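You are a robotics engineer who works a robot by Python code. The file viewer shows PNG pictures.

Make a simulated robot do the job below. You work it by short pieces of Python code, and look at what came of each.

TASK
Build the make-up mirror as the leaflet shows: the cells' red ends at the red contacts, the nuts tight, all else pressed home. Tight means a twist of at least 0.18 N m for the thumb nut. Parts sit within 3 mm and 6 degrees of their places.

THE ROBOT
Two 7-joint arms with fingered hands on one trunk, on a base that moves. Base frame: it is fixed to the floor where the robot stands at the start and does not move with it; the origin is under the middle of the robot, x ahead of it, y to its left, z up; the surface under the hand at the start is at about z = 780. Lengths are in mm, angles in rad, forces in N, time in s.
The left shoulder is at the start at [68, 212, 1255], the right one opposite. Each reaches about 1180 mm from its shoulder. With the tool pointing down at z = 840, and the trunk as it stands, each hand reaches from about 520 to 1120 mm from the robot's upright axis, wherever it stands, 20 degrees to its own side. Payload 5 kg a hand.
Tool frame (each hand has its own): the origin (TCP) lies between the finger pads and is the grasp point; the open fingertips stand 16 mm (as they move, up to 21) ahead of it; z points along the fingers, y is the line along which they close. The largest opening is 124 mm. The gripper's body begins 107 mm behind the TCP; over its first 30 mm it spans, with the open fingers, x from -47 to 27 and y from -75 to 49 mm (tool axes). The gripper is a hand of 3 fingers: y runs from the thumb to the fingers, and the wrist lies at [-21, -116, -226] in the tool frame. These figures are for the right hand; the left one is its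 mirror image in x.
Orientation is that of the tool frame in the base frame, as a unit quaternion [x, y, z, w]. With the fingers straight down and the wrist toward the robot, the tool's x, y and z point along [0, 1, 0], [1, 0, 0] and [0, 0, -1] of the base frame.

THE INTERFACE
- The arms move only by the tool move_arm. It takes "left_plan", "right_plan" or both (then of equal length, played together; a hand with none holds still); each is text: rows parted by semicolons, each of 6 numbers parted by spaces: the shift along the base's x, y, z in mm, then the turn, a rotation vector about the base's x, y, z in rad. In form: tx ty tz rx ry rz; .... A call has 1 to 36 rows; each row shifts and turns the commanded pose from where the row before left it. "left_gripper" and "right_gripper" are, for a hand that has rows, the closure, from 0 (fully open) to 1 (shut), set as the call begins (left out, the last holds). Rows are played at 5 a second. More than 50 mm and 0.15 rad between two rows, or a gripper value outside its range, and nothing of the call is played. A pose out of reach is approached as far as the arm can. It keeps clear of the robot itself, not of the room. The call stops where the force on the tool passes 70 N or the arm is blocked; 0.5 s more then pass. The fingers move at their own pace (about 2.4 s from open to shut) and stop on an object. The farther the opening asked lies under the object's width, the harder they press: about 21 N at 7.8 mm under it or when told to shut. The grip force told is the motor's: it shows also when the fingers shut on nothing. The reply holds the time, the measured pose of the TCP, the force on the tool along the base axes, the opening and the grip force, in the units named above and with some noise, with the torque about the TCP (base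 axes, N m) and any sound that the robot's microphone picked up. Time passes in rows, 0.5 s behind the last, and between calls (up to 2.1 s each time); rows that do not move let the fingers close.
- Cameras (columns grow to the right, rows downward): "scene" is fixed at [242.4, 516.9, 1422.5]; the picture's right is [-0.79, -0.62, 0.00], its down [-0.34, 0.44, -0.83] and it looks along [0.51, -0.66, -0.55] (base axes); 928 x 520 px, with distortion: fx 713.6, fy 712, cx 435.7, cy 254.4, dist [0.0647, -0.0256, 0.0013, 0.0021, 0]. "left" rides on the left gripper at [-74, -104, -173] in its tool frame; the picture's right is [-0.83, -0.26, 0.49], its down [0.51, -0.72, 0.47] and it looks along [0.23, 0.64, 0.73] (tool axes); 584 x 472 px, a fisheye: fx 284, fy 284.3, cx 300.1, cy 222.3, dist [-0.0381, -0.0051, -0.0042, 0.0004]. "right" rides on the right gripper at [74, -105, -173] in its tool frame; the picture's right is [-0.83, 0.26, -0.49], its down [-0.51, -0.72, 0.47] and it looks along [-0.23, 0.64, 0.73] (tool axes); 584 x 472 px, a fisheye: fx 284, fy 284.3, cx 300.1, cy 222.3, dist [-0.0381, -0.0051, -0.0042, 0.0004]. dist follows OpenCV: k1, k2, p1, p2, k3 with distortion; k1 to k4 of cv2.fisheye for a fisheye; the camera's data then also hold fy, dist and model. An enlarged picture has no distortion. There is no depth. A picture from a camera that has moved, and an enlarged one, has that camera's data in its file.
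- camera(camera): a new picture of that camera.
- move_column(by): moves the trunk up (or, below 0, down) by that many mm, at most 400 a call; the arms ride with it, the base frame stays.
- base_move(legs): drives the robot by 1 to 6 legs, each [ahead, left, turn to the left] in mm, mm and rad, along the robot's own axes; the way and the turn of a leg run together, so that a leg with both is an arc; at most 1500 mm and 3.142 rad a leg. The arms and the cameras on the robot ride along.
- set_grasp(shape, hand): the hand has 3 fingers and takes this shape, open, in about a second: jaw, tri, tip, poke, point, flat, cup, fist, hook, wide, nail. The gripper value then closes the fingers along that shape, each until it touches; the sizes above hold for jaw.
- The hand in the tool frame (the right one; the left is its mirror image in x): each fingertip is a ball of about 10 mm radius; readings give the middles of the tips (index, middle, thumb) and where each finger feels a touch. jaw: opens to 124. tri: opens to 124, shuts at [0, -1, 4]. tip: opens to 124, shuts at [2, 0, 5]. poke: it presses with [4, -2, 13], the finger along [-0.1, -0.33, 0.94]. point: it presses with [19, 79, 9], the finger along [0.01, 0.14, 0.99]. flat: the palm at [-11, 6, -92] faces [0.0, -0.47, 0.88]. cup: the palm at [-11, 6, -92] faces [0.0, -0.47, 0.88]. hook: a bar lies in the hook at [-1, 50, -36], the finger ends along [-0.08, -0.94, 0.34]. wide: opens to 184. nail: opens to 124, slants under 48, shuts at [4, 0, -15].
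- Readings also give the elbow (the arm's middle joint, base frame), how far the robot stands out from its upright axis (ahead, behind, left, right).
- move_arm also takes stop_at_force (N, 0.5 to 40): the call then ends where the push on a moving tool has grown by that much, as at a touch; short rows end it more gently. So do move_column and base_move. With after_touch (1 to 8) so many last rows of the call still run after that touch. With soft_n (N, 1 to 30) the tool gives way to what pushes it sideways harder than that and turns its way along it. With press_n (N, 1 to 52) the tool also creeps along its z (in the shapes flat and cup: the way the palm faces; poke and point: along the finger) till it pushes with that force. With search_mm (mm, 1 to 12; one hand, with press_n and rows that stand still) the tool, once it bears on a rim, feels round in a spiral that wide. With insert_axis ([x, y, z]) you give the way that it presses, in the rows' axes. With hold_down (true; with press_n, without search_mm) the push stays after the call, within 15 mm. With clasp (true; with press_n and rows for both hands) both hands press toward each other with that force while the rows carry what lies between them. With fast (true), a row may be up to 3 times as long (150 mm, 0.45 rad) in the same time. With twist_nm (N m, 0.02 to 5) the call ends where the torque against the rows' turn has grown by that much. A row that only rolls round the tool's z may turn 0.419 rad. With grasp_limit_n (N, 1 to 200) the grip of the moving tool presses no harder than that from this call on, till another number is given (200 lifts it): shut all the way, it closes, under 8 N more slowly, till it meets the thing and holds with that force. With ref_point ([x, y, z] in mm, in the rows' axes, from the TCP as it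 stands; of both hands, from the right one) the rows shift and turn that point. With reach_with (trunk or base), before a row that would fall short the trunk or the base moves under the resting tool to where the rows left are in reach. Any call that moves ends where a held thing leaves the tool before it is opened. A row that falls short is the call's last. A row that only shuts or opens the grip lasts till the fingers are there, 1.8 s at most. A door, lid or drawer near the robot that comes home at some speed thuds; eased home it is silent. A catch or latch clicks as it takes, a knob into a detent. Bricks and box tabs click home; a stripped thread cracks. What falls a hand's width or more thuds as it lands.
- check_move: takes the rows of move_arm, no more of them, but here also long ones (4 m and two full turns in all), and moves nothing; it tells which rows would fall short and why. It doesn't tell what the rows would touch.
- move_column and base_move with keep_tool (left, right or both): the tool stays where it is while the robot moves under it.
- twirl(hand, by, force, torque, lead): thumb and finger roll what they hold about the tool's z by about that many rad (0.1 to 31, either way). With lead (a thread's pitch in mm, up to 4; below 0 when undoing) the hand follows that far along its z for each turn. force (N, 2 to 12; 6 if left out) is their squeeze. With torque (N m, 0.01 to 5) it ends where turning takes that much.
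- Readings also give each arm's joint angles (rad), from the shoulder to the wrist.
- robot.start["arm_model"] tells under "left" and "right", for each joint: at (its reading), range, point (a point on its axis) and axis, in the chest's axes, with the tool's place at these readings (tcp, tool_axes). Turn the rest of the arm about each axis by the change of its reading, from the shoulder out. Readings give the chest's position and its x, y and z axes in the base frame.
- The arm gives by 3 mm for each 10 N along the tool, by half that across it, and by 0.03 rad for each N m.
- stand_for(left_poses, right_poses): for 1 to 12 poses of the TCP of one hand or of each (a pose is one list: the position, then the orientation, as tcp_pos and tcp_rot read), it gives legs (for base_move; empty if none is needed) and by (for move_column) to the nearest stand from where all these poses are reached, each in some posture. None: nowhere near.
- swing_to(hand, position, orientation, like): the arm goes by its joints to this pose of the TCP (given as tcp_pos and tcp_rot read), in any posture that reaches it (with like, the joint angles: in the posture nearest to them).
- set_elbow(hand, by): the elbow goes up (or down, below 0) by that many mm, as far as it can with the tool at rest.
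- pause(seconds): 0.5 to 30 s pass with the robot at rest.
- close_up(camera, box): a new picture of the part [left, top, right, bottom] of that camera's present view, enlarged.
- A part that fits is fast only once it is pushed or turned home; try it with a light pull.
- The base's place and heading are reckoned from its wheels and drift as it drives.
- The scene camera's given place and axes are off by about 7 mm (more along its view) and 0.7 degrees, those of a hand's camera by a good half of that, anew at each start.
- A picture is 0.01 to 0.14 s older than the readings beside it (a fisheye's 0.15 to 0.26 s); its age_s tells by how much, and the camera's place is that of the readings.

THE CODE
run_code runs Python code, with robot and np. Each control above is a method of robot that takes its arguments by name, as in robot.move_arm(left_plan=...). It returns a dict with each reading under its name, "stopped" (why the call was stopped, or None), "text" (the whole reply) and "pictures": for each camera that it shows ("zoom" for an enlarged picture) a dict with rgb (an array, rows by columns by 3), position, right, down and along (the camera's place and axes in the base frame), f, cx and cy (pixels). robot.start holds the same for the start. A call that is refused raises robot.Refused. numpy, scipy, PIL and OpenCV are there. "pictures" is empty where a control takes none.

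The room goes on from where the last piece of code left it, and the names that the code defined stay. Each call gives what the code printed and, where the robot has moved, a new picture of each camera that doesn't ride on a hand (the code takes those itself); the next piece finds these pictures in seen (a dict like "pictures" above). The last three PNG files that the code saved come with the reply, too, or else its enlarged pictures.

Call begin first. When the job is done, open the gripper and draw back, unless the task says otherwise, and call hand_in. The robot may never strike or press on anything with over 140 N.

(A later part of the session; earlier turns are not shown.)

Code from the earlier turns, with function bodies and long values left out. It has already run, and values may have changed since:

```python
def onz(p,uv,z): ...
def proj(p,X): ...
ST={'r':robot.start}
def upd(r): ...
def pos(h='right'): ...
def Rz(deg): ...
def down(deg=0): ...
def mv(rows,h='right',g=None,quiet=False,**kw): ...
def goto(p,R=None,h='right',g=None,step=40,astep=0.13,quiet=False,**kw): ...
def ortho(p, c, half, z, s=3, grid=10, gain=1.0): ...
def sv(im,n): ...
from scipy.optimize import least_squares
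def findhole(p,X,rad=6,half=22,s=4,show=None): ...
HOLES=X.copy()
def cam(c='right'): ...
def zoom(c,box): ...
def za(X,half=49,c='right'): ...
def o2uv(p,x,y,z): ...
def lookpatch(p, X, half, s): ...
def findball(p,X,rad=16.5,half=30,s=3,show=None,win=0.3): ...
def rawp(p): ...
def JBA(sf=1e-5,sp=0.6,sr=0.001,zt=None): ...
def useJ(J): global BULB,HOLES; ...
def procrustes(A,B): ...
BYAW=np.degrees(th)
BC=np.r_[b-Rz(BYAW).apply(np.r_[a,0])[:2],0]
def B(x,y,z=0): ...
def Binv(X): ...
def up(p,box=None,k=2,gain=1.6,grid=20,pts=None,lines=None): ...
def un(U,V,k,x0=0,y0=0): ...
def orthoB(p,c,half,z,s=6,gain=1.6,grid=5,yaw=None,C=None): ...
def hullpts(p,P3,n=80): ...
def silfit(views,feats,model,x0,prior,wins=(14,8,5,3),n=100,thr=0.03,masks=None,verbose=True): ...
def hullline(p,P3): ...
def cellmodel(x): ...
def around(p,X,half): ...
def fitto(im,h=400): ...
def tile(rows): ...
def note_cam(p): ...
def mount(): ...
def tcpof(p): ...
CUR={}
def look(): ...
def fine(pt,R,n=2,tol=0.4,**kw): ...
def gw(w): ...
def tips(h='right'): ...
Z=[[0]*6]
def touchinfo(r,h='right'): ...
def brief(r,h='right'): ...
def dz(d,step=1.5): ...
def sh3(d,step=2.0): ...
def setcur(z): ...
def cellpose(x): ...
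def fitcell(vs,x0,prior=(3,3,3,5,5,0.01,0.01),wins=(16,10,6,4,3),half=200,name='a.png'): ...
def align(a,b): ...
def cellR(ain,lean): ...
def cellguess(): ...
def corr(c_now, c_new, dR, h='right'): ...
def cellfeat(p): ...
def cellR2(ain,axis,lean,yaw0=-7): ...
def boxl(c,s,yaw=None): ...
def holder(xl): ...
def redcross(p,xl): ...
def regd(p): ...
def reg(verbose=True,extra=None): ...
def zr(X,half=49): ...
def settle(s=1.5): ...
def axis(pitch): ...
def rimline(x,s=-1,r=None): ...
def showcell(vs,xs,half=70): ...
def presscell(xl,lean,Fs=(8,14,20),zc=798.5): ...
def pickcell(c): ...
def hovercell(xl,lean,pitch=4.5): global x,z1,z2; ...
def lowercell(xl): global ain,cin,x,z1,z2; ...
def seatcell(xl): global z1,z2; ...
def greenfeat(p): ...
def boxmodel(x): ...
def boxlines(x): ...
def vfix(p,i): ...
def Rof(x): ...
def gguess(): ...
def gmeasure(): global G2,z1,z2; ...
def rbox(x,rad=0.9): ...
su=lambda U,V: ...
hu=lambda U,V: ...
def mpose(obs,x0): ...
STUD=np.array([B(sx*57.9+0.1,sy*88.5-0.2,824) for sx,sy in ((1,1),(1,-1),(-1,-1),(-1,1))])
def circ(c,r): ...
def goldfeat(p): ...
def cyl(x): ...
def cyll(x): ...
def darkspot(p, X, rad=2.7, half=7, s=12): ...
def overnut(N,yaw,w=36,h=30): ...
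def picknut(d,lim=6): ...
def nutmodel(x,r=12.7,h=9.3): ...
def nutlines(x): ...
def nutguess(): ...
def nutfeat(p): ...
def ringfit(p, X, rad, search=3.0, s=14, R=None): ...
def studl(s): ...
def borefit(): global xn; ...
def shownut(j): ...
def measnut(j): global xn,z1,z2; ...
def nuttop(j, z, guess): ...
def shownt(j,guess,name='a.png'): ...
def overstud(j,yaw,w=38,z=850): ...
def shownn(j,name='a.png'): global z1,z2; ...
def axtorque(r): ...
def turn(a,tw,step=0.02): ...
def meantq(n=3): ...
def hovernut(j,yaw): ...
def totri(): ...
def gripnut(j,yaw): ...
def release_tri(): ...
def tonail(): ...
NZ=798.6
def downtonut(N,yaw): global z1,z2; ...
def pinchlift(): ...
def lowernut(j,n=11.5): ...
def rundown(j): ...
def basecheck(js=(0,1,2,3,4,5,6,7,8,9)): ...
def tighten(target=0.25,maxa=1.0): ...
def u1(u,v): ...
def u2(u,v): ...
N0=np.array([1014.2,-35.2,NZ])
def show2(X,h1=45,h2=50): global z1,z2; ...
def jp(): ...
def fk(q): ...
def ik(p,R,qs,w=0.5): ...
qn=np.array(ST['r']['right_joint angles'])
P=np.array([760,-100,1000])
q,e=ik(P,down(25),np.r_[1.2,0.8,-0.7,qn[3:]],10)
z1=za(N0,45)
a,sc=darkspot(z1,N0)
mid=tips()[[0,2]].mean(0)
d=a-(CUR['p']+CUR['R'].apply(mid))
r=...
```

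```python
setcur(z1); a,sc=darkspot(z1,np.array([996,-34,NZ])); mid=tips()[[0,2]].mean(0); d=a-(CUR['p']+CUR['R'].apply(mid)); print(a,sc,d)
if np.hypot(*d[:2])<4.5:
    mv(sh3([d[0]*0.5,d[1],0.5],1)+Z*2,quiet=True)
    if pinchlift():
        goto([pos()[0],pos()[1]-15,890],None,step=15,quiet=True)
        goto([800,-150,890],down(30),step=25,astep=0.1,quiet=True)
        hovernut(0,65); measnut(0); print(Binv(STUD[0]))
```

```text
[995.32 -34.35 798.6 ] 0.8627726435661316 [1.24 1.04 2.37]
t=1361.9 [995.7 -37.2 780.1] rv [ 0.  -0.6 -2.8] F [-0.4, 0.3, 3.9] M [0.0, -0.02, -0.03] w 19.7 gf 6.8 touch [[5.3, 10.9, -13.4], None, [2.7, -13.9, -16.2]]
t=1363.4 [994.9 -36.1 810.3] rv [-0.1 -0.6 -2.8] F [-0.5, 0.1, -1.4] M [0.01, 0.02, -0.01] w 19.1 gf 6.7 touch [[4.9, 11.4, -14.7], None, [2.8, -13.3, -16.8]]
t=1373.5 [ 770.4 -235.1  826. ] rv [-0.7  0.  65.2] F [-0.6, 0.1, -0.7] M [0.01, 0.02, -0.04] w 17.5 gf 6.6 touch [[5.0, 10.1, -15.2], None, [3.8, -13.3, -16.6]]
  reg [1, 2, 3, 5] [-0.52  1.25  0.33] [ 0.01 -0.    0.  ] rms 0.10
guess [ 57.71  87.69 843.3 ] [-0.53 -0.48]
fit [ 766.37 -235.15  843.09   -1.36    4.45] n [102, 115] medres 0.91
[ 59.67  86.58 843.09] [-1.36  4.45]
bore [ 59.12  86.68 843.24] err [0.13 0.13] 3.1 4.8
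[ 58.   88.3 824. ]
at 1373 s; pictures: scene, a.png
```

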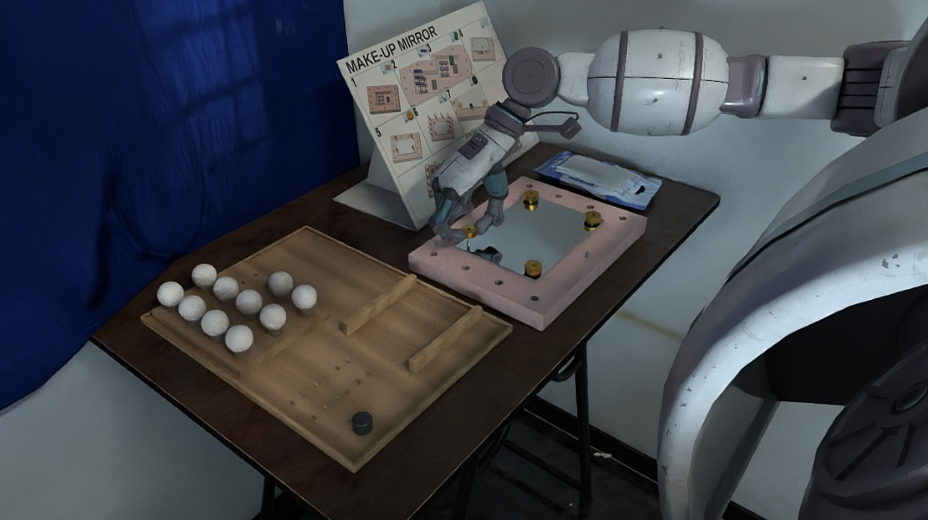

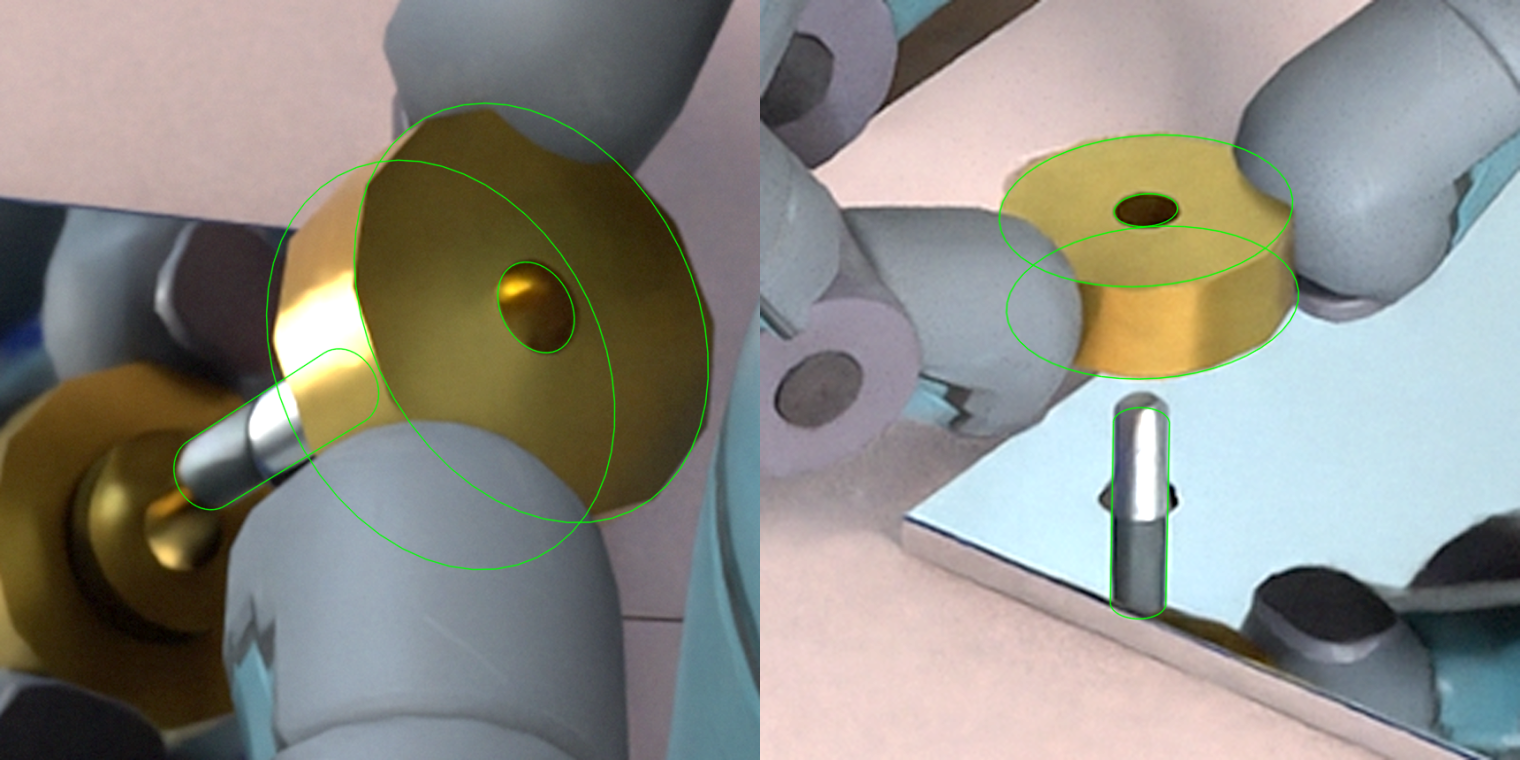

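```python
d=Rz(BYAW).apply([-0.7,1.7,0])
mv(sh3(d+[0,0,-3],1.0)+Z*4); settle(1.5); measnut(0)
```

```text
t=1375.1 [ 768.9 -232.3  825.4] rv [-0.7  0.  65.2] F [1.1, 0.4, 0.6] M [0.03, -0.01, 0.01] w 17.5 gf 6.6 touch [[4.5, 10.3, -15.0], None, [4.2, -13.1, -15.3]]
  reg [1, 2, 3, 5] [0.78 1.64 0.51] [ 0.01 -0.01  0.03] rms 0.23
guess [ 56.63  89.48 841.88] [-0.51 -0.47]
fit [ 765.65 -233.06  841.18   -1.78    4.17] n [104, 117] medres 1.05
[ 58.9   88.66 841.18] [-1.78  4.17]
bore [ 58.25  88.54 841.48] err [0.19 0.19] 3.4 4.8
at 1377 s; pictures: scene, a.png
```

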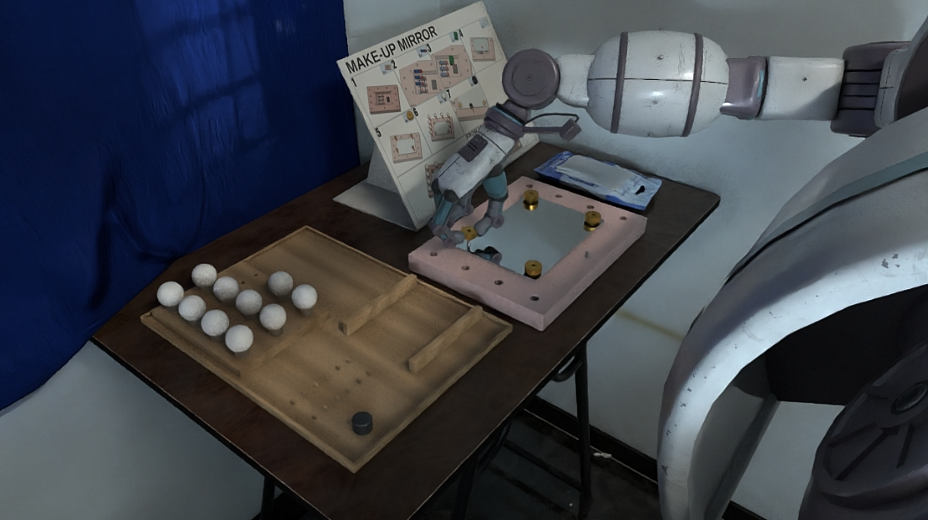

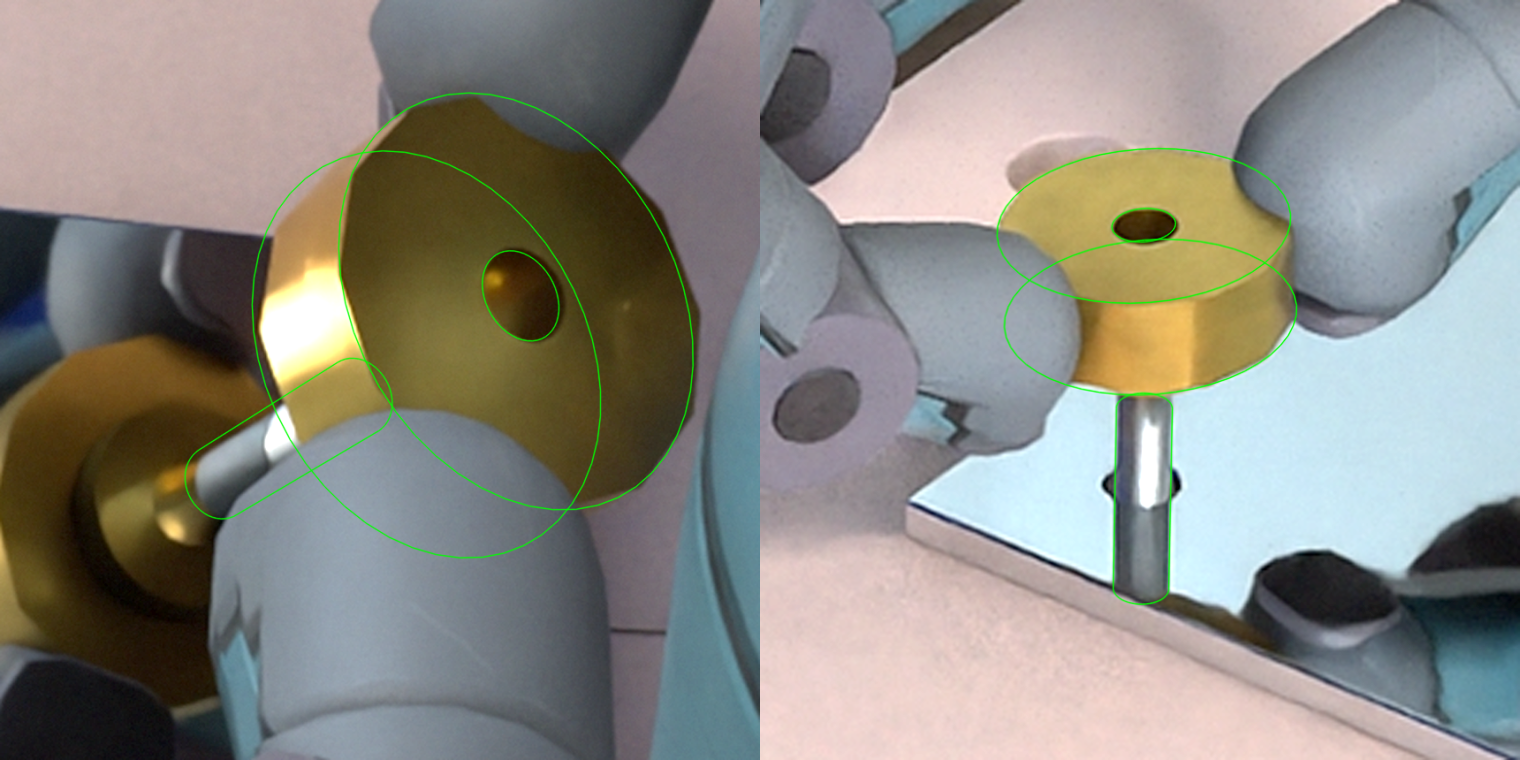

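```python
def rundown(j):
    h=shownt(j,830.2)
    if not 829.3<h<831: print('height?'); return False
    r=upd(robot.twirl(hand='right',by=6.28,lead=0.5,force=6,torque=0.06)); brief(r); h=shownt(j,829)
    if not 828<h<829.7: return False
    for k in range(4):
        r=upd(robot.twirl(hand='right',by=float(np.clip((h-826.7)/1.13*6.28+1.5,2,15)),lead=0.3,force=6,torque=0.08)); brief(r); h=shownt(j,827)
        if h<826.95: break
        if r['right_tcp_pos'][2]<811.5: mv(dz(1.0,0.5)+Z*3,quiet=True)
    return h<827.1
if lowernut(0,12): print(rundown(0))
else: measnut(0)
```

```text
t=1381.0 [ 770.4 -231.8  813.1] rv [-0.6 -0.1 65.2] F [-1.3, -1.0, -0.8] M [0.01, 0.01, 0.02] w 17.3 gf 6.8 touch [[5.1, 10.5, -13.7], None, [3.1, -14.2, -16.7]]
    >> stopped in row 20 (right hand): the force on the tool changed by as much as was asked
t=1382.4 [ 769.4 -232.   813.4] rv [-0.7  0.  65.2] F [0.9, 0.0, 1.9] M [-0.01, -0.05, 0.04] w 17.2 gf 6.4 touch [[5.6, 9.2, -14.4], None, [3.5, -14.7, -15.7]]
nut top 829.94 off 0.07 sc 5.4
t=1406.8 [ 769.5 -232.2  812.3] rv [-0.7  0.  65.2] F [-0.2, -0.6, 0.1] M [0.03, -0.02, -0.02] w 24.4 gf 0.0 touch [None, None, [1.8, -14.9, -16.1]]
    >> fingers rolled: 6.266 | strokes: 12
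nut top 828.91 off 0.08 sc 5.5
t=1460.3 [ 770.1 -232.1  811.3] rv [-0.7  0.  65.2] F [-0.5, -0.5, 0.5] M [0.05, 0.01, 0.02] w 27.5 gf 0.1 touch None
    >> fingers rolled: 13.736 | strokes: 26
nut top 826.61 off 0.11 sc 3.4
True
at 1460 s; pictures: scene, a.png
```

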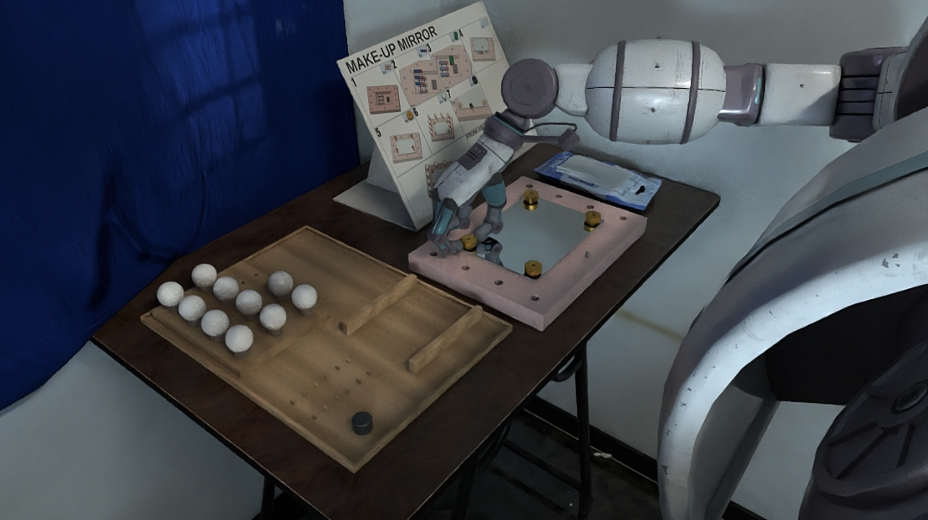

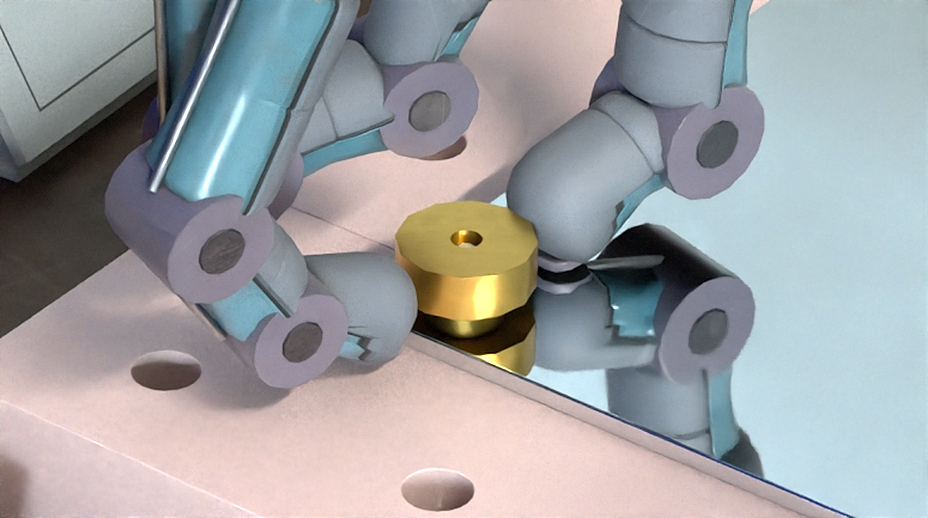

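```python
from scipy.ndimage import map_coordinates, gaussian_filter
from scipy.optimize import minimize
def nutangle(j,z=None):
    if z is None: z=za(np.r_[STUD[j][:2],824],24,'scene')
    im=gaussian_filter(z['rgb'].astype(float),(0.8,0.8,0)); c=np.r_[STUD[j][:2],826.7]
    def score(x):
        ph,R,dx,dy=x; A=np.radians(ph+30*np.arange(13)); V=np.c_[np.cos(A),np.sin(A)]*R
        t=np.linspace(0.03,0.97,14)[None,:,None]; P=(V[:-1,None]*(1-t)+V[1:,None]*t); n=(V[:-1]+V[1:]); n=(n/np.linalg.norm(n,axis=1)[:,None])[:,None]
        o=[]
        for s in (-0.22,0.22):
            Q=(P+s*n).reshape(-1,2)+c[:2]+[dx,dy]; uv=proj(z,np.c_[Q,np.full(len(Q),c[2])]); o.append(np.stack([map_coordinates(im[...,k],[uv[:,1],uv[:,0]],order=1) for k in range(3)],1))
        return -np.mean(np.sqrt(np.linalg.norm(o[0]-o[1],axis=1)))
    best=min((minimize(score,[ph,12.9,0,0],method='Nelder-Mead',options=dict(initial_simplex=np.array([ph,12.9,0,0])+np.vstack([np.zeros(4),np.diag([4,0.25,0.25,0.25])]),xatol=0.03,fatol=1e-3)) for ph in (0,7.5,15,22.5)),key=lambda o:o.fun)
    print('nut',j,'angle %.1f R %.2f'%(best.x[0]%30,best.x[1]),best.x[2:].round(2),round(-best.fun,2)); return best.x[0]%30
totri(); ANG={j:nutangle(j) for j in range(4)}
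if gripnut(0,88):
    mv(dz(0.6,0.3)+Z*2,quiet=True); tighten(target=0.26,maxa=1.2)
shownn(0)
```

```text
[[12.1, 27.6, 4.9], [-12.5, 28.8, 5.3], [-0.6, -29.9, 4.3]]
nut 0 angle 29.9 R 12.76 [-0.11  0.08] 5.28
nut 1 angle 28.0 R 12.75 [-0.29 -0.  ] 5.41
nut 2 angle 28.0 R 12.74 [ 0.1  -0.46] 5.65
nut 3 angle 0.8 R 12.74 [ 0.21 -0.21] 5.31
  reg [1, 2, 3, 4, 5] [-0.4   1.22 -0.53] [ 0.01  0.01 -0.02] rms 0.09
d [2.   0.31 0.  ] true z 849.2928601297866
t=1479.1 [ 767.7 -236.1  831.4] rv [ 0.2  0.2 87.8] F [0.0, 0.2, -0.2] M [0.0, -0.01, -0.02] w 37.4 gf 0.0 touch None
    >> stopped in row 10 (right hand): the force on the tool changed by as much as was asked
  reg [1, 2, 3, 5] [ 0.62  2.22 -0.68] [ 0.02  0.01 -0.04] rms 0.15
nut in tool [1.86 1.69 5.45]
t=1484.6 [ 764.8 -236.9  832. ] rv [ 0.3  0.1 87.9] F [-0.4, 0.2, 1.1] M [0.0, 0.02, 0.06] w 16.2 gf 21.2 touch [[7.1, 12.9, 3.2], [-9.0, 11.9, 4.0], [1.2, -9.3, 2.9]]
t=1485.6 [ 764.8 -236.9  832. ] rv [ 0.3  0.1 87.9] F [0.4, 0.6, -0.4] M [0.01, 0.01, 0.07] w 15.9 gf 21.4 touch [[7.6, 12.8, 4.5], [-8.3, 12.1, 4.0], [0.7, -9.3, 3.6]]
hist [(0.025, [-0.2, 0.9, 0.1]), (0.096, [-4.2, 1.4, -0.8]), (0.147, [-3.5, 3.9, -0.7]), (0.15, [-2.1, 2.1, -1.4]), (0.193, [-0.4, 3.6, -0.3]), (0.208, [-3.1, 4.5, -0.1]), (0.228, [2.0, 2.0, 0.1]), (0.225, [0.4, -0.6, 0.6])] turned 1.23
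t=1528.5 [ 763.  -232.7  833.4] rv [ 0.   0.3 17.8] F [0.3, -0.3, 1.2] M [-0.02, 0.03, 0.22] w 15.8 gf 21.1 touch [[6.6, 13.6, 5.0], [-9.8, 11.2, 5.0], [0.3, -10.3, 5.1]]
  reg [0, 1, 2, 3, 5, 7] [0.31 0.59 0.14] [ 0.03 -0.03 -0.03] rms 0.17
true [ 763.61 -233.25  833.05] nut in tool [-0.46  1.08  6.24]
at 1528 s; pictures: scene, a.png
```

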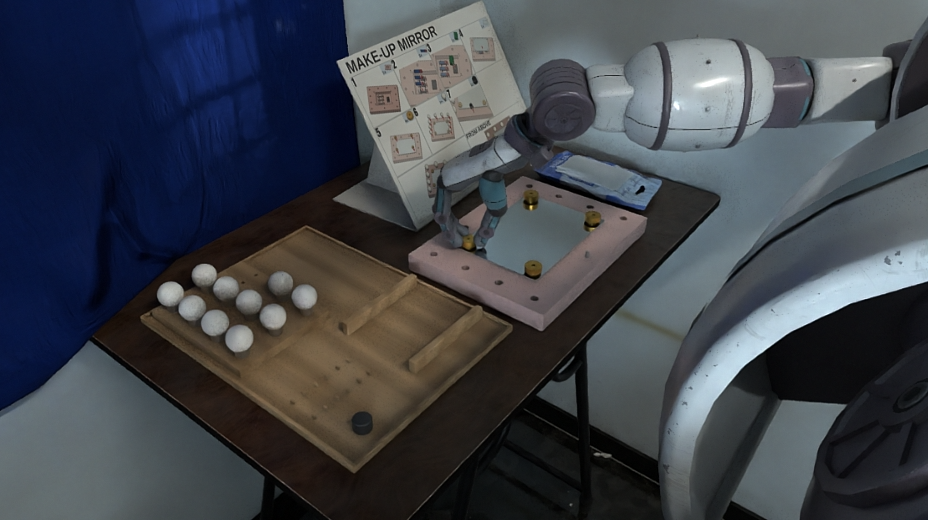

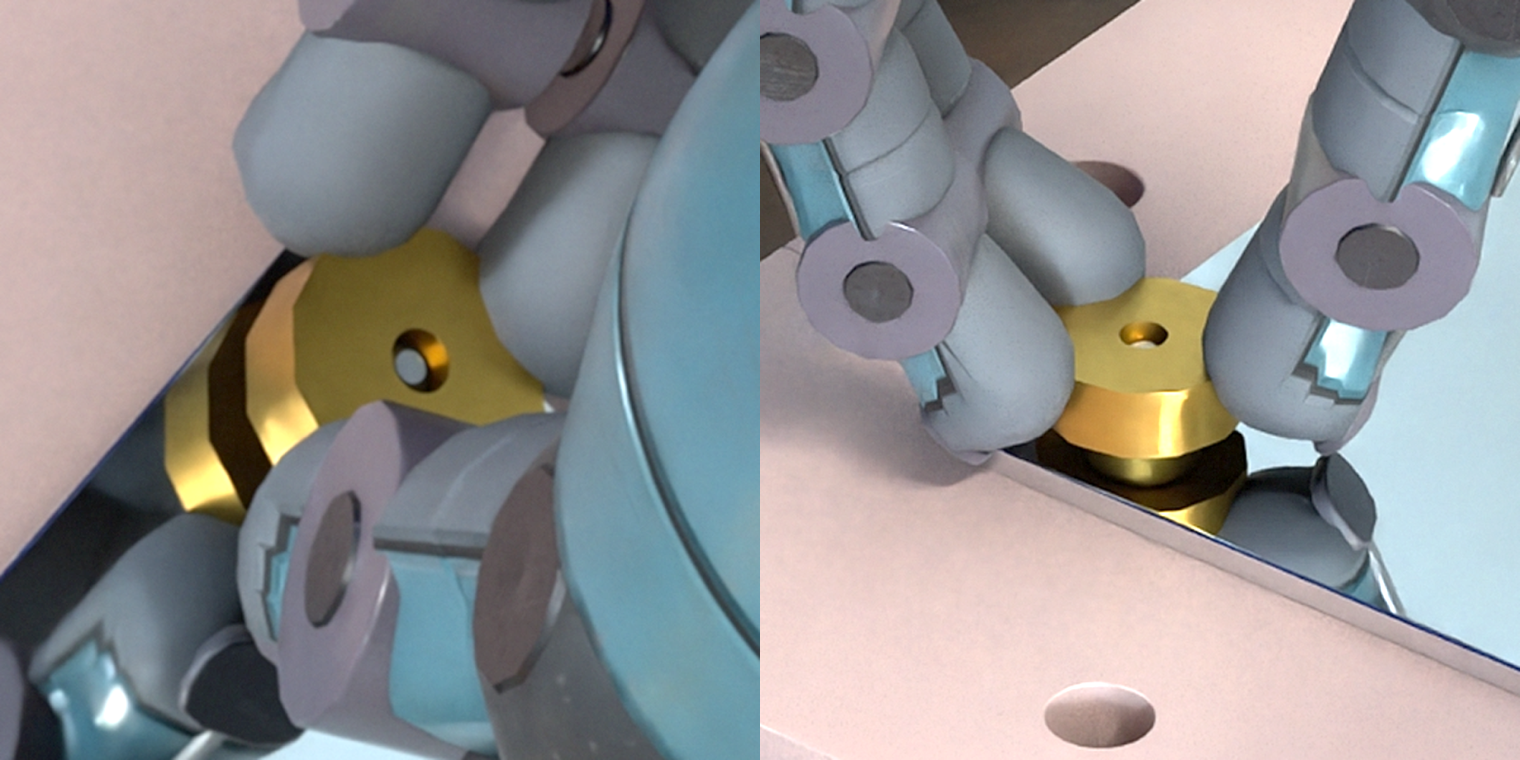

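```python
release_tri(); goto(pos()+[0,0,10],down(75),quiet=True); settle(1.5)
zs=[za(np.r_[STUD[j][:2],824],24,'scene') for j in range(4)]
ANG={j:nutangle(j,zs[j]) for j in range(4)}
sv(tile([[ortho(zs[j],STUD[j],19,826.7,s=10,grid=0,gain=2.4) for j in range(4)]]),'a.png')
```

```text
torque [ 0.01  0.02 -0.02]
nut 0 angle 24.6 R 12.76 [-0.08  0.08] 5.47
nut 1 angle 28.2 R 12.74 [-0.29 -0.08] 5.58
nut 2 angle 28.0 R 12.74 [ 0.11 -0.5 ] 5.54
nut 3 angle 1.2 R 12.75 [ 0.27 -0.23] 5.19
at 1541 s; pictures: scene, a.png
```

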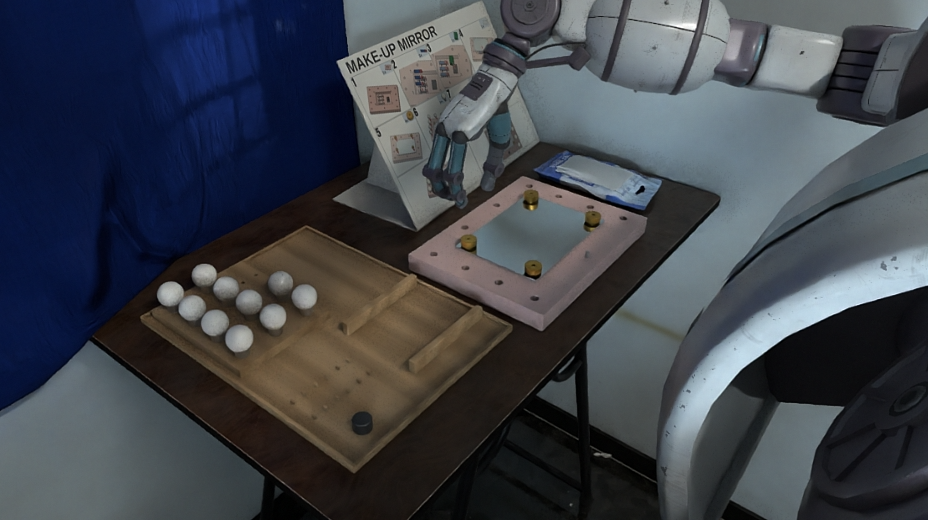

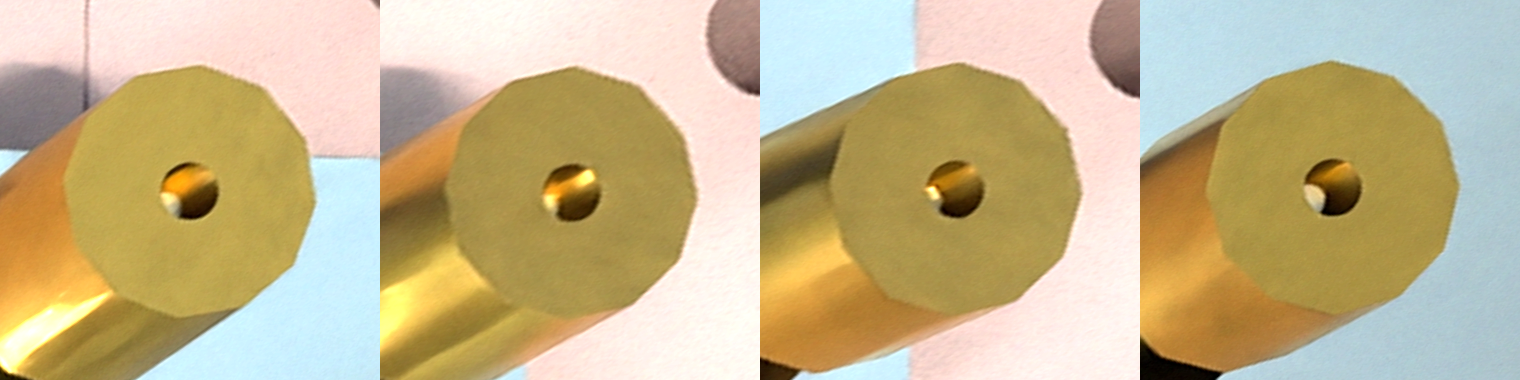

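```python
def second(j,yaw=72,target=0.27):
    goto([pos()[0],pos()[1],max(pos()[2],885)],None,quiet=True)
    if gripnut(j,yaw):
        mv(dz(0.6,0.3)+Z*2,quiet=True); tighten(target=target,maxa=0.75); print(ST['r']['right_joint angles'])
    release_tri(); goto(pos(),down(65),quiet=True); settle(1); a=nutangle(j); print('turned by %.1f (mod 30)'%((ANG[j]-a)%30)); ANG[j]=a
second(0); second(1)
```

```text
reg [1, 2, 3, 5] [-0.23  1.7   0.6 ] [ 0.02  0.01 -0.  ] rms 0.17
d [-0.26 -0.75  0.  ] true z 849.5596815876396
t=1551.1 [ 764.6 -234.3  831. ] rv [-0.5  0.2 71.7] F [0.0, -1.5, 13.5] M [-0.48, 0.24, 0.03] w 38.6 gf 0.1 touch [None, None, [4.6, -35.1, 16.1]]
  reg [1, 2, 3, 5] [0.67 1.44 1.16] [-0.   -0.02  0.05] rms 0.14
nut in tool [-0.84  1.61  4.08]
t=1556.6 [ 761.1 -229.1  828.5] rv [ 0.8 -0.1 72.5] F [-1.9, 2.8, 6.6] M [0.39, 0.38, 0.3] w 2.9 gf 20.7 touch None
    >> stopped in row 12 (right hand): the held thing left the tool; the commanded pose is now the measured one
t=1557.6 [ 761.1 -230.1  830.9] rv [ 0.5 -0.2 72.4] F [-1.4, 1.4, 12.9] M [-0.04, 0.12, -0.02] w 0.2 gf 5.4 touch None
hist [(0.001, [-1.4, 1.6, 7.0]), (0.043, [-3.1, 1.3, 7.7]), (-0.006, [2.5, 2.0, 1.5]), (-0.031, [1.4, -0.4, 3.3]), (0.029, [1.1, -0.2, 4.3])] turned 0.80
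t=1589.7 [ 762.4 -229.3  827.3] rv [ 0.7 -0.3 26.8] F [4.1, -4.1, 11.6] M [0.07, -0.6, -0.1] w 0.2 gf 20.8 touch None
[0.876, 1.175, -0.642, 1.934, 1.096, -0.883, 0.136]
torque [0.06 0.03 0.06]
nut 0 angle 25.6 R 13.03 [-0.1   0.29] 1.21
turned by 29.0 (mod 30)
  reg: too few 1
d [-2.07  0.66  0.  ] true z 852.1126241680844
t=1612.1 [ 762.  -411.5  831. ] rv [ 0.2 -0.5 71.9] F [1.3, 1.1, 6.4] M [0.19, 0.02, -0.03] w 38.2 gf 0.1 touch [[13.3, 29.6, 15.9], None, None]
  reg: too few 1
nut in tool [ 0.72 -0.02  6.13]
t=1616.8 [ 760.1 -407.5  828.1] rv [ 0.  -0.2 72.8] F [-0.8, 4.1, 0.1] M [0.0, -0.01, 0.07] w 0.8 gf 21.1 touch [None, [-11.4, 2.0, -0.4], None]
    >> stopped in row 7 (right hand): the held thing left the tool; the commanded pose is now the measured one
t=1617.8 [ 760.1 -407.6  828.2] rv [-0.2 -0.2 72.5] F [0.4, 4.9, 1.6] M [0.0, 0.02, 0.07] w 0.2 gf 20.3 touch None
hist [(0.093, [-0.1, 6.8, 0.8]), (0.012, [-1.7, 4.5, 1.7]), (-0.005, [-0.4, 0.6, 0.1]), (-0.003, [-0.2, 1.0, 0.8]), (-0.002, [0.4, -0.2, 0.7])] turned 0.80
t=1646.9 [ 759.7 -404.5  828.8] rv [ 0.1 -0.1 26.9] F [0.2, 0.2, 0.9] M [0.0, -0.03, 0.02] w 0.2 gf 21.5 touch None
[0.805, 1.354, -0.593, 1.693, 1.536, -0.747, -0.33]
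torque [-0.   -0.02 -0.  ]
nut 1 angle 17.2 R 12.38 [0.27 2.87] 5.81
turned by 11.0 (mod 30)
at 1658 s; pictures: scene, 1378_zoom.png, 1429_zoom.png
```

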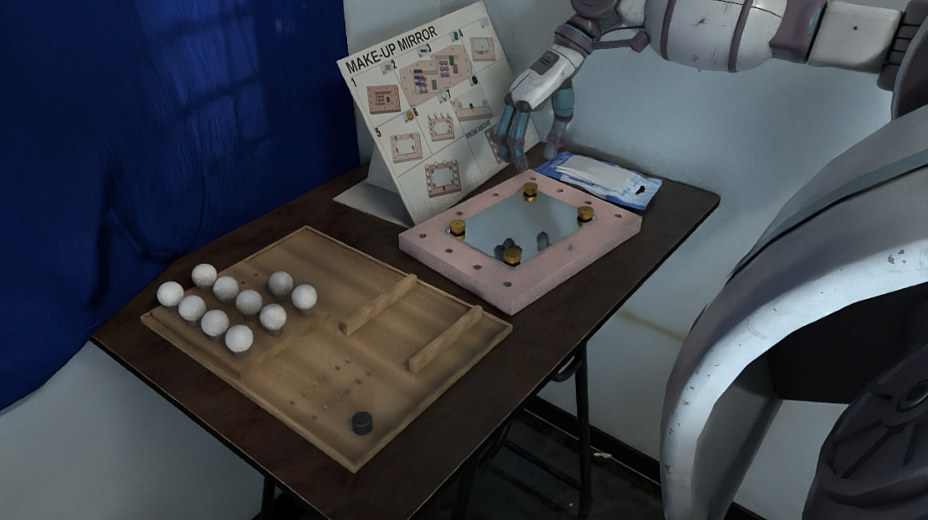

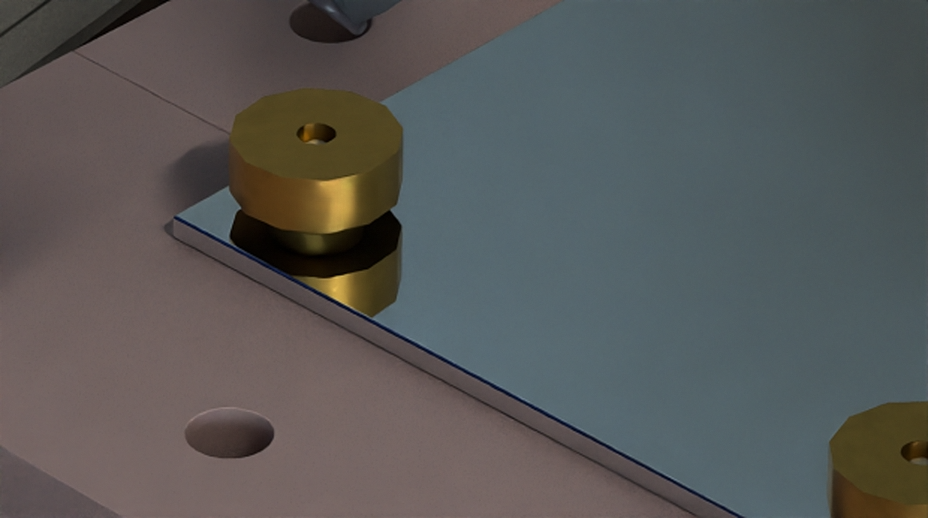

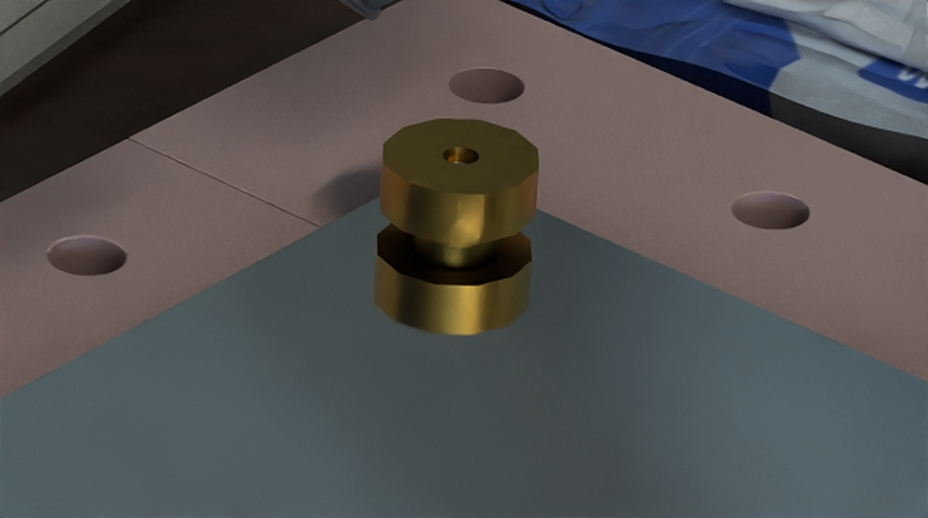

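```python
goto(pos()+[0,0,50],None,quiet=True); settle(1.5); brief(ST['r'])
p=cam('right'); zA=zoom('scene',[380,150,660,330]); zB=zoom('scene',[385,225,545,325])
sv(up(p,[0,0,584,472],2,gain=1.5,grid=0),'a.png'); sv(up(zA,[0,0,zA['rgb'].shape[1],zA['rgb'].shape[0]],1.5,gain=2.2,grid=0),'b.png'); sv(up(zB,[0,0,zB['rgb'].shape[1],zB['rgb'].shape[0]],1.5,gain=2.4,grid=0),'c.png'); print(zA['rgb'].shape,zB['rgb'].shape)
```

```text
t=1659.9 [ 760.1 -405.   952.9] rv [-0.3 -0.3 65. ] F [-0.5, 0.4, -0.2] M [-0.03, 0.01, 0.04] w 41.1 gf 0.0 touch None
(518, 928, 3) (518, 928, 3)
at 1660 s; pictures: scene, a.png, b.png, c.png
```

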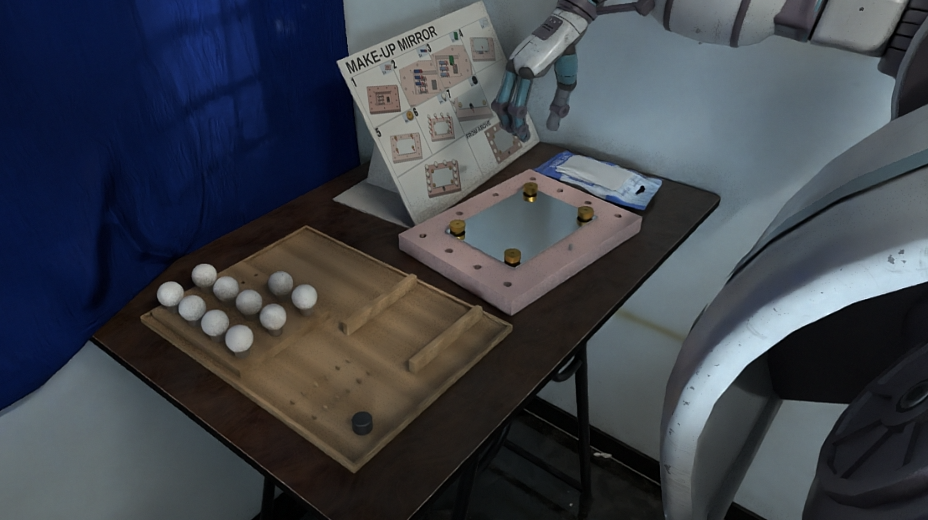

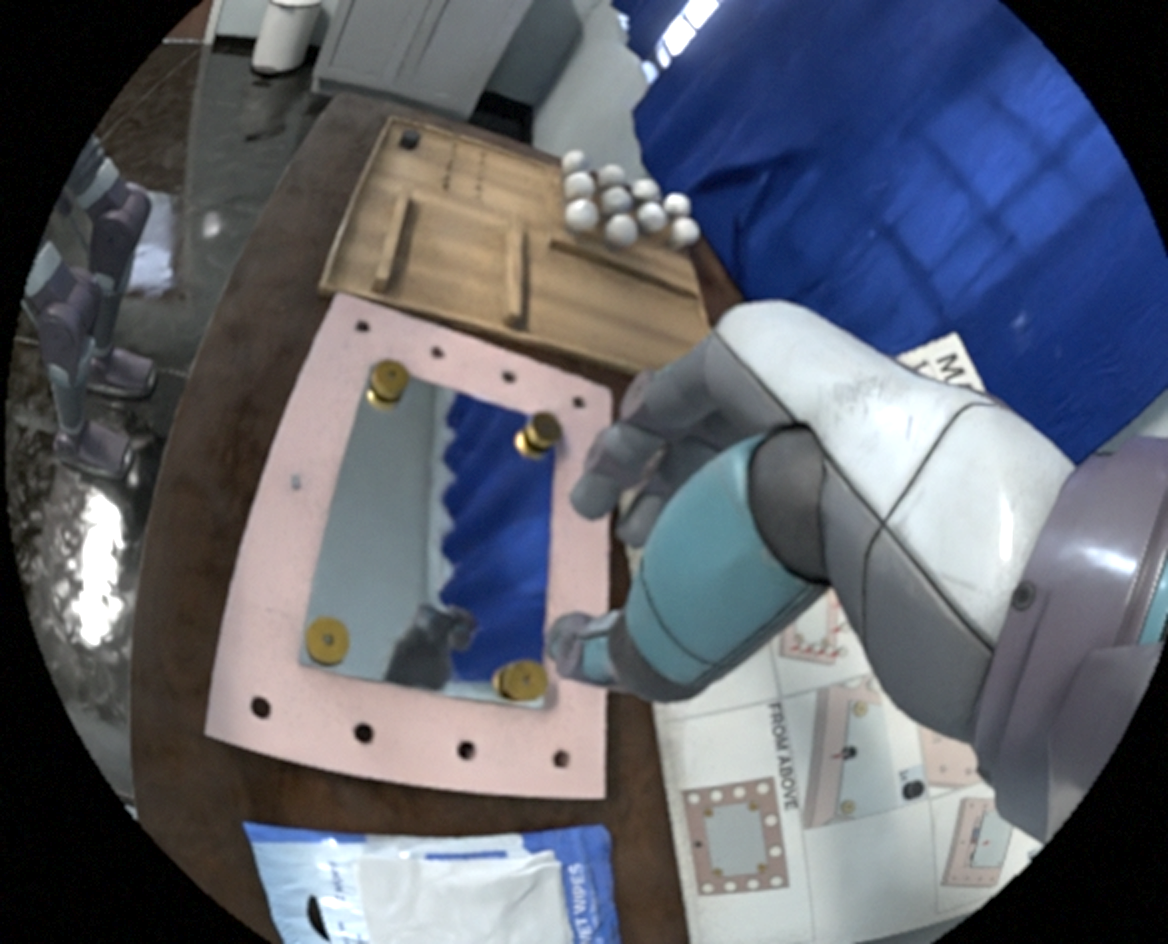

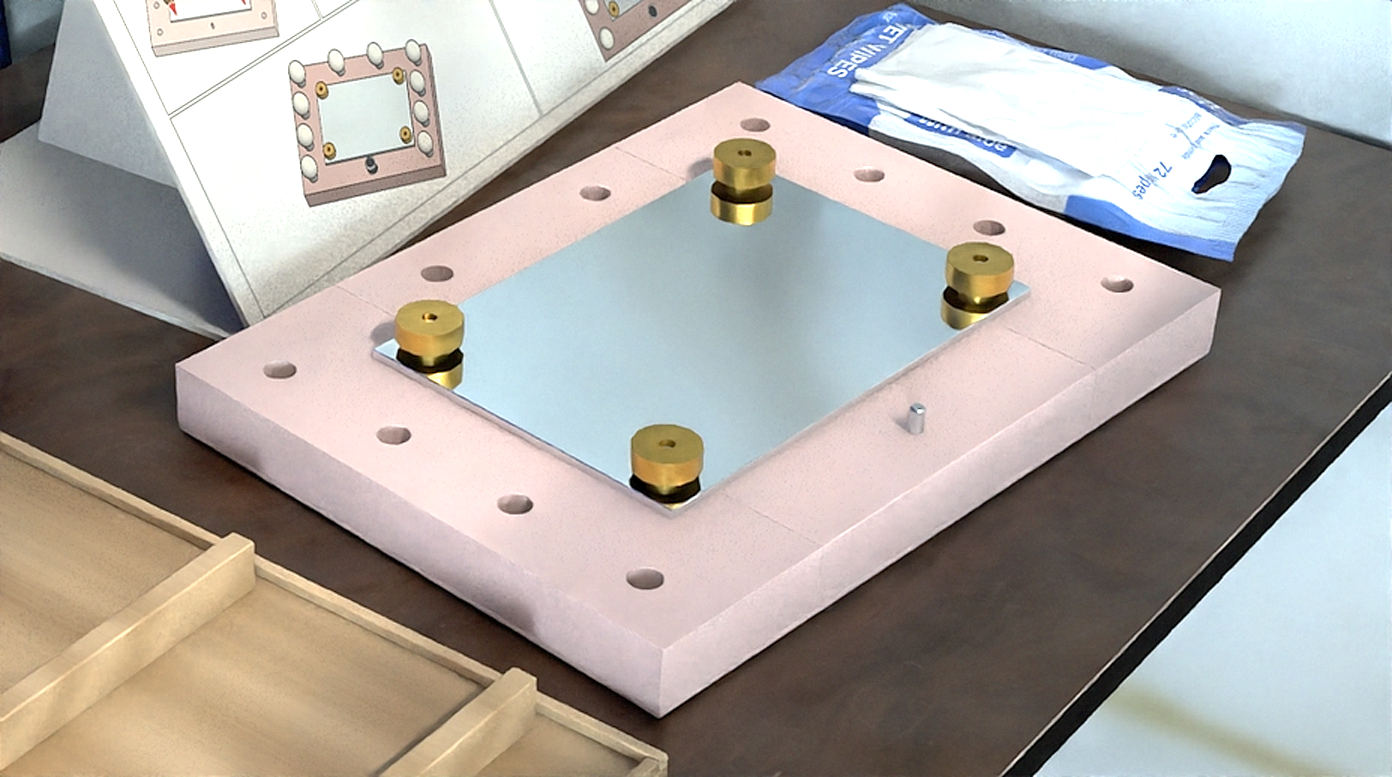

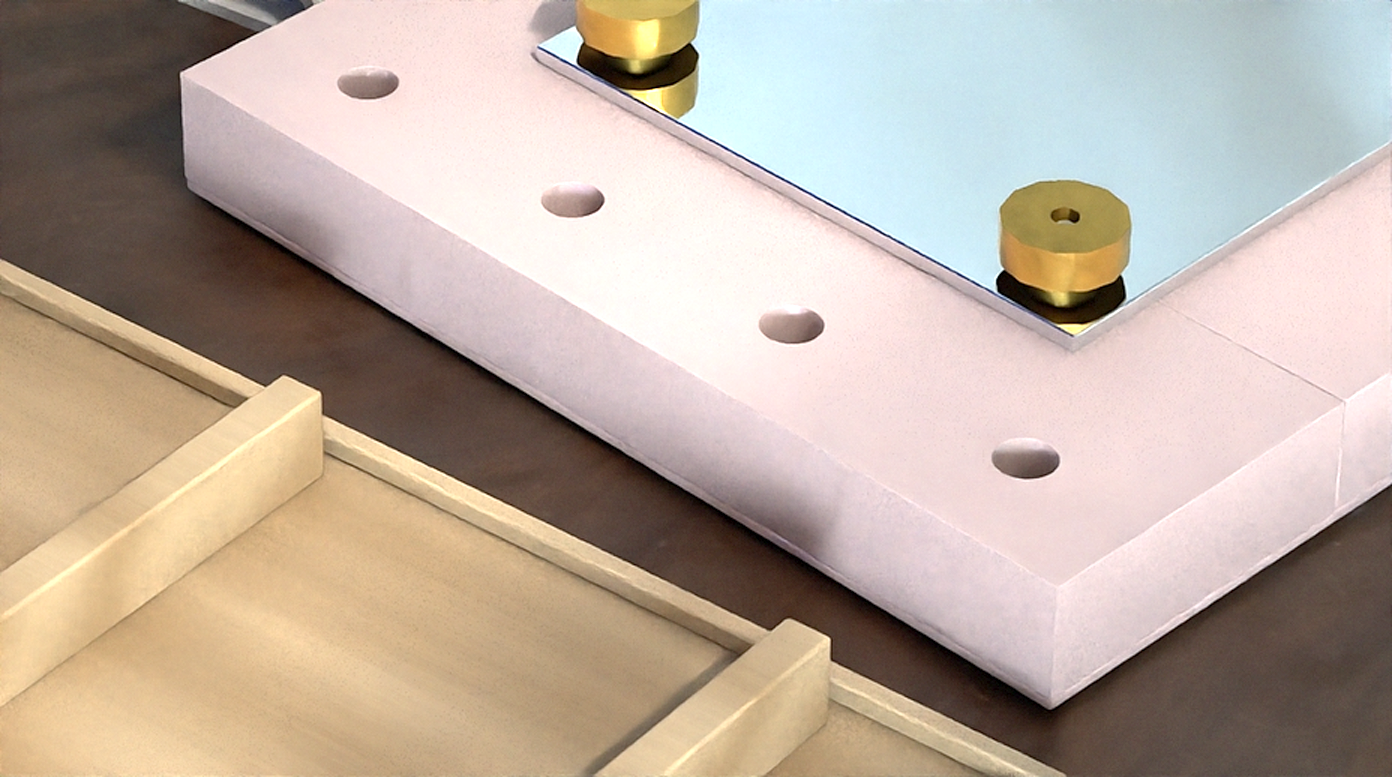

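```python
HL=np.array([Binv(h) for h in HOLES]); SL=np.array([Binv(s) for s in STUD]); BC0=np.array(BC); BYAW0=BYAW; print(BC,BYAW,HL[0],SL[0])
uvs=np.array([(279,369),(394,435),(515,504),(645,578),(437,273),(595,193),(755,124),(869,175),(989,227),(1117,284)])/1.5
obs=[]
for j in range(10):
    X=onz(zA,uvs[j],HOLES[j][2]); Xn,rad,rs_,sc=findhole(zA,X,rad=6.0,half=15); obs.append(Xn if (rs_<0.3 and sc>0.7) else X); print(j,X.round(1),Xn.round(1),round(rad,2),round(rs_,2),round(sc,2))
def setbase(js,obs):
    global BC,BYAW,HOLES,STUD
    f=lambda x:(Rz(x[2]).apply(HL[js])[:,:2]+x[:2]-np.array(obs)[:,:2]).ravel()
    o=least_squares(f,[BC[0],BC[1],BYAW],loss='soft_l1',f_scale=0.3); BC=np.array([o.x[0],o.x[1],BC[2]]); BYAW=float(o.x[2])
    HOLES=np.array([Rz(BYAW).apply(h)+BC for h in HL]); STUD=np.array([Rz(BYAW).apply(h)+BC for h in SL])
    print('base',BC,BYAW,'moved',(BC-BC0)[:2].round(1),round(BYAW-BYAW0,2),'res',np.abs(o.fun).max().round(2))
setbase(list(range(10)),obs)
ANG2={j:nutangle(j) for j in range(4)}; print({j:round((ANG2[j]-BYAW-(ANG0-BYAW0)+15)%30-15,1) for j,ANG0 in zip(range(4),(24.6,28.1,28.0,1.0))})
sv(np.zeros((4,4,3),np.uint8),'a.png')
```

```text
[ 704.96 -320.5     0.  ] -1.1626270349275045 [ 89.76 134.55 809.91] [ 58.   88.3 824. ]
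0 [ 843.3 -218.5  809.9] [ 843.  -218.2  809.9] 6.05 0.14 0.88
1 [ 783.6 -208.9  809.9] [ 784.1 -208.9  809.9] 6.08 0.09 0.91
2 [ 725.  -199.6  809.9] [ 725.3 -199.7  809.9] 6.11 0.06 0.89
3 [ 666.1 -190.4  809.9] [ 666.1 -190.1  809.9] 6.08 0.16 0.9
4 [ 836.5 -308.2  809.9] [ 836.6 -308.   809.9] 6.26 0.1 0.94
5 [ 821.8 -396.2  809.9] [ 822.2 -396.3  809.9] 6.15 0.13 0.9
6 [ 800.1 -484.   809.9] [ 800.2 -483.7  809.9] 6.16 0.07 0.94
7 [ 740.6 -474.   809.9] [ 740.9 -474.1  809.9] 5.95 0.2 0.87
8 [ 682.2 -465.3  809.9] [ 682.3 -465.   809.9] 6.11 0.08 0.92
9 [ 622.9 -455.5  809.9] [ 623.2 -455.6  809.9] 6.04 0.11 0.78
base [ 733.02 -336.86    0.  ] -9.1461819679892 moved [ 28.1 -16.4] -7.98 res 0.36
nut 0 angle 12.2 R 12.76 [-0.1   0.38] 5.22
nut 1 angle 16.9 R 12.74 [-0.35  0.26] 6.38
nut 2 angle 21.1 R 12.74 [ 0.06 -0.19] 5.59
nut 3 angle 22.8 R 12.77 [0.17 0.17] 6.0
{0: np.float64(-4.4), 1: np.float64(-3.2), 2: np.float64(1.1), 3: np.float64(-0.3)}
at 1660 s; pictures: none, as the robot has not moved
```

```python
def guard(r,fmax=6):
    F=np.linalg.norm(r['right_ft_force'])
    if F>fmax or 'left the tool' in r['text'] or 'out of reach' in r['text'] or 'crack' in r['text'] or 'thud' in r['text']:
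        brief(r); raise RuntimeError('guard: F=%.1f'%F)
    return r
mv(Z*6,g=gw(52),quiet=True); print(tips().tolist())
Rg=down(-28); CH=np.array([-0.3,10,0])
P=np.r_[STUD[0][:2],850]-Rg.apply(CH)-[-0.3,1.3,0]
guard(goto([760,-300,930],down(10),quiet=True)); guard(goto(P+[0,0,50],Rg,quiet=True)); guard(goto(P,Rg,step=10,quiet=True)); settle(2)
shownn(0); brief(ST['r']); jp()
```

```text
[[12.1, 36.0, 5.1], [-12.1, 36.2, 5.4], [0.0, -37.1, 2.7]]
  reg [0, 1, 2, 3, 8] [-0.82 -0.69 -0.31] [-0.02 -0.    0.01] rms 0.16
true [ 794.17 -258.5   849.47] nut in tool [ 4.67  9.17 22.61]
t=1669.0 [ 794.3 -256.5  849.3] rv [ -0.3   0.  -28.2] F [-0.2, -0.1, 0.0] M [-0.02, -0.02, 0.04] w 51.7 gf 0.0 touch None
[0.991, 1.033, -0.695, 1.991, 0.517, -1.449, 1.204] [328.8, -482.8, 1043.6]
at 1669 s; pictures: scene, a.png
```

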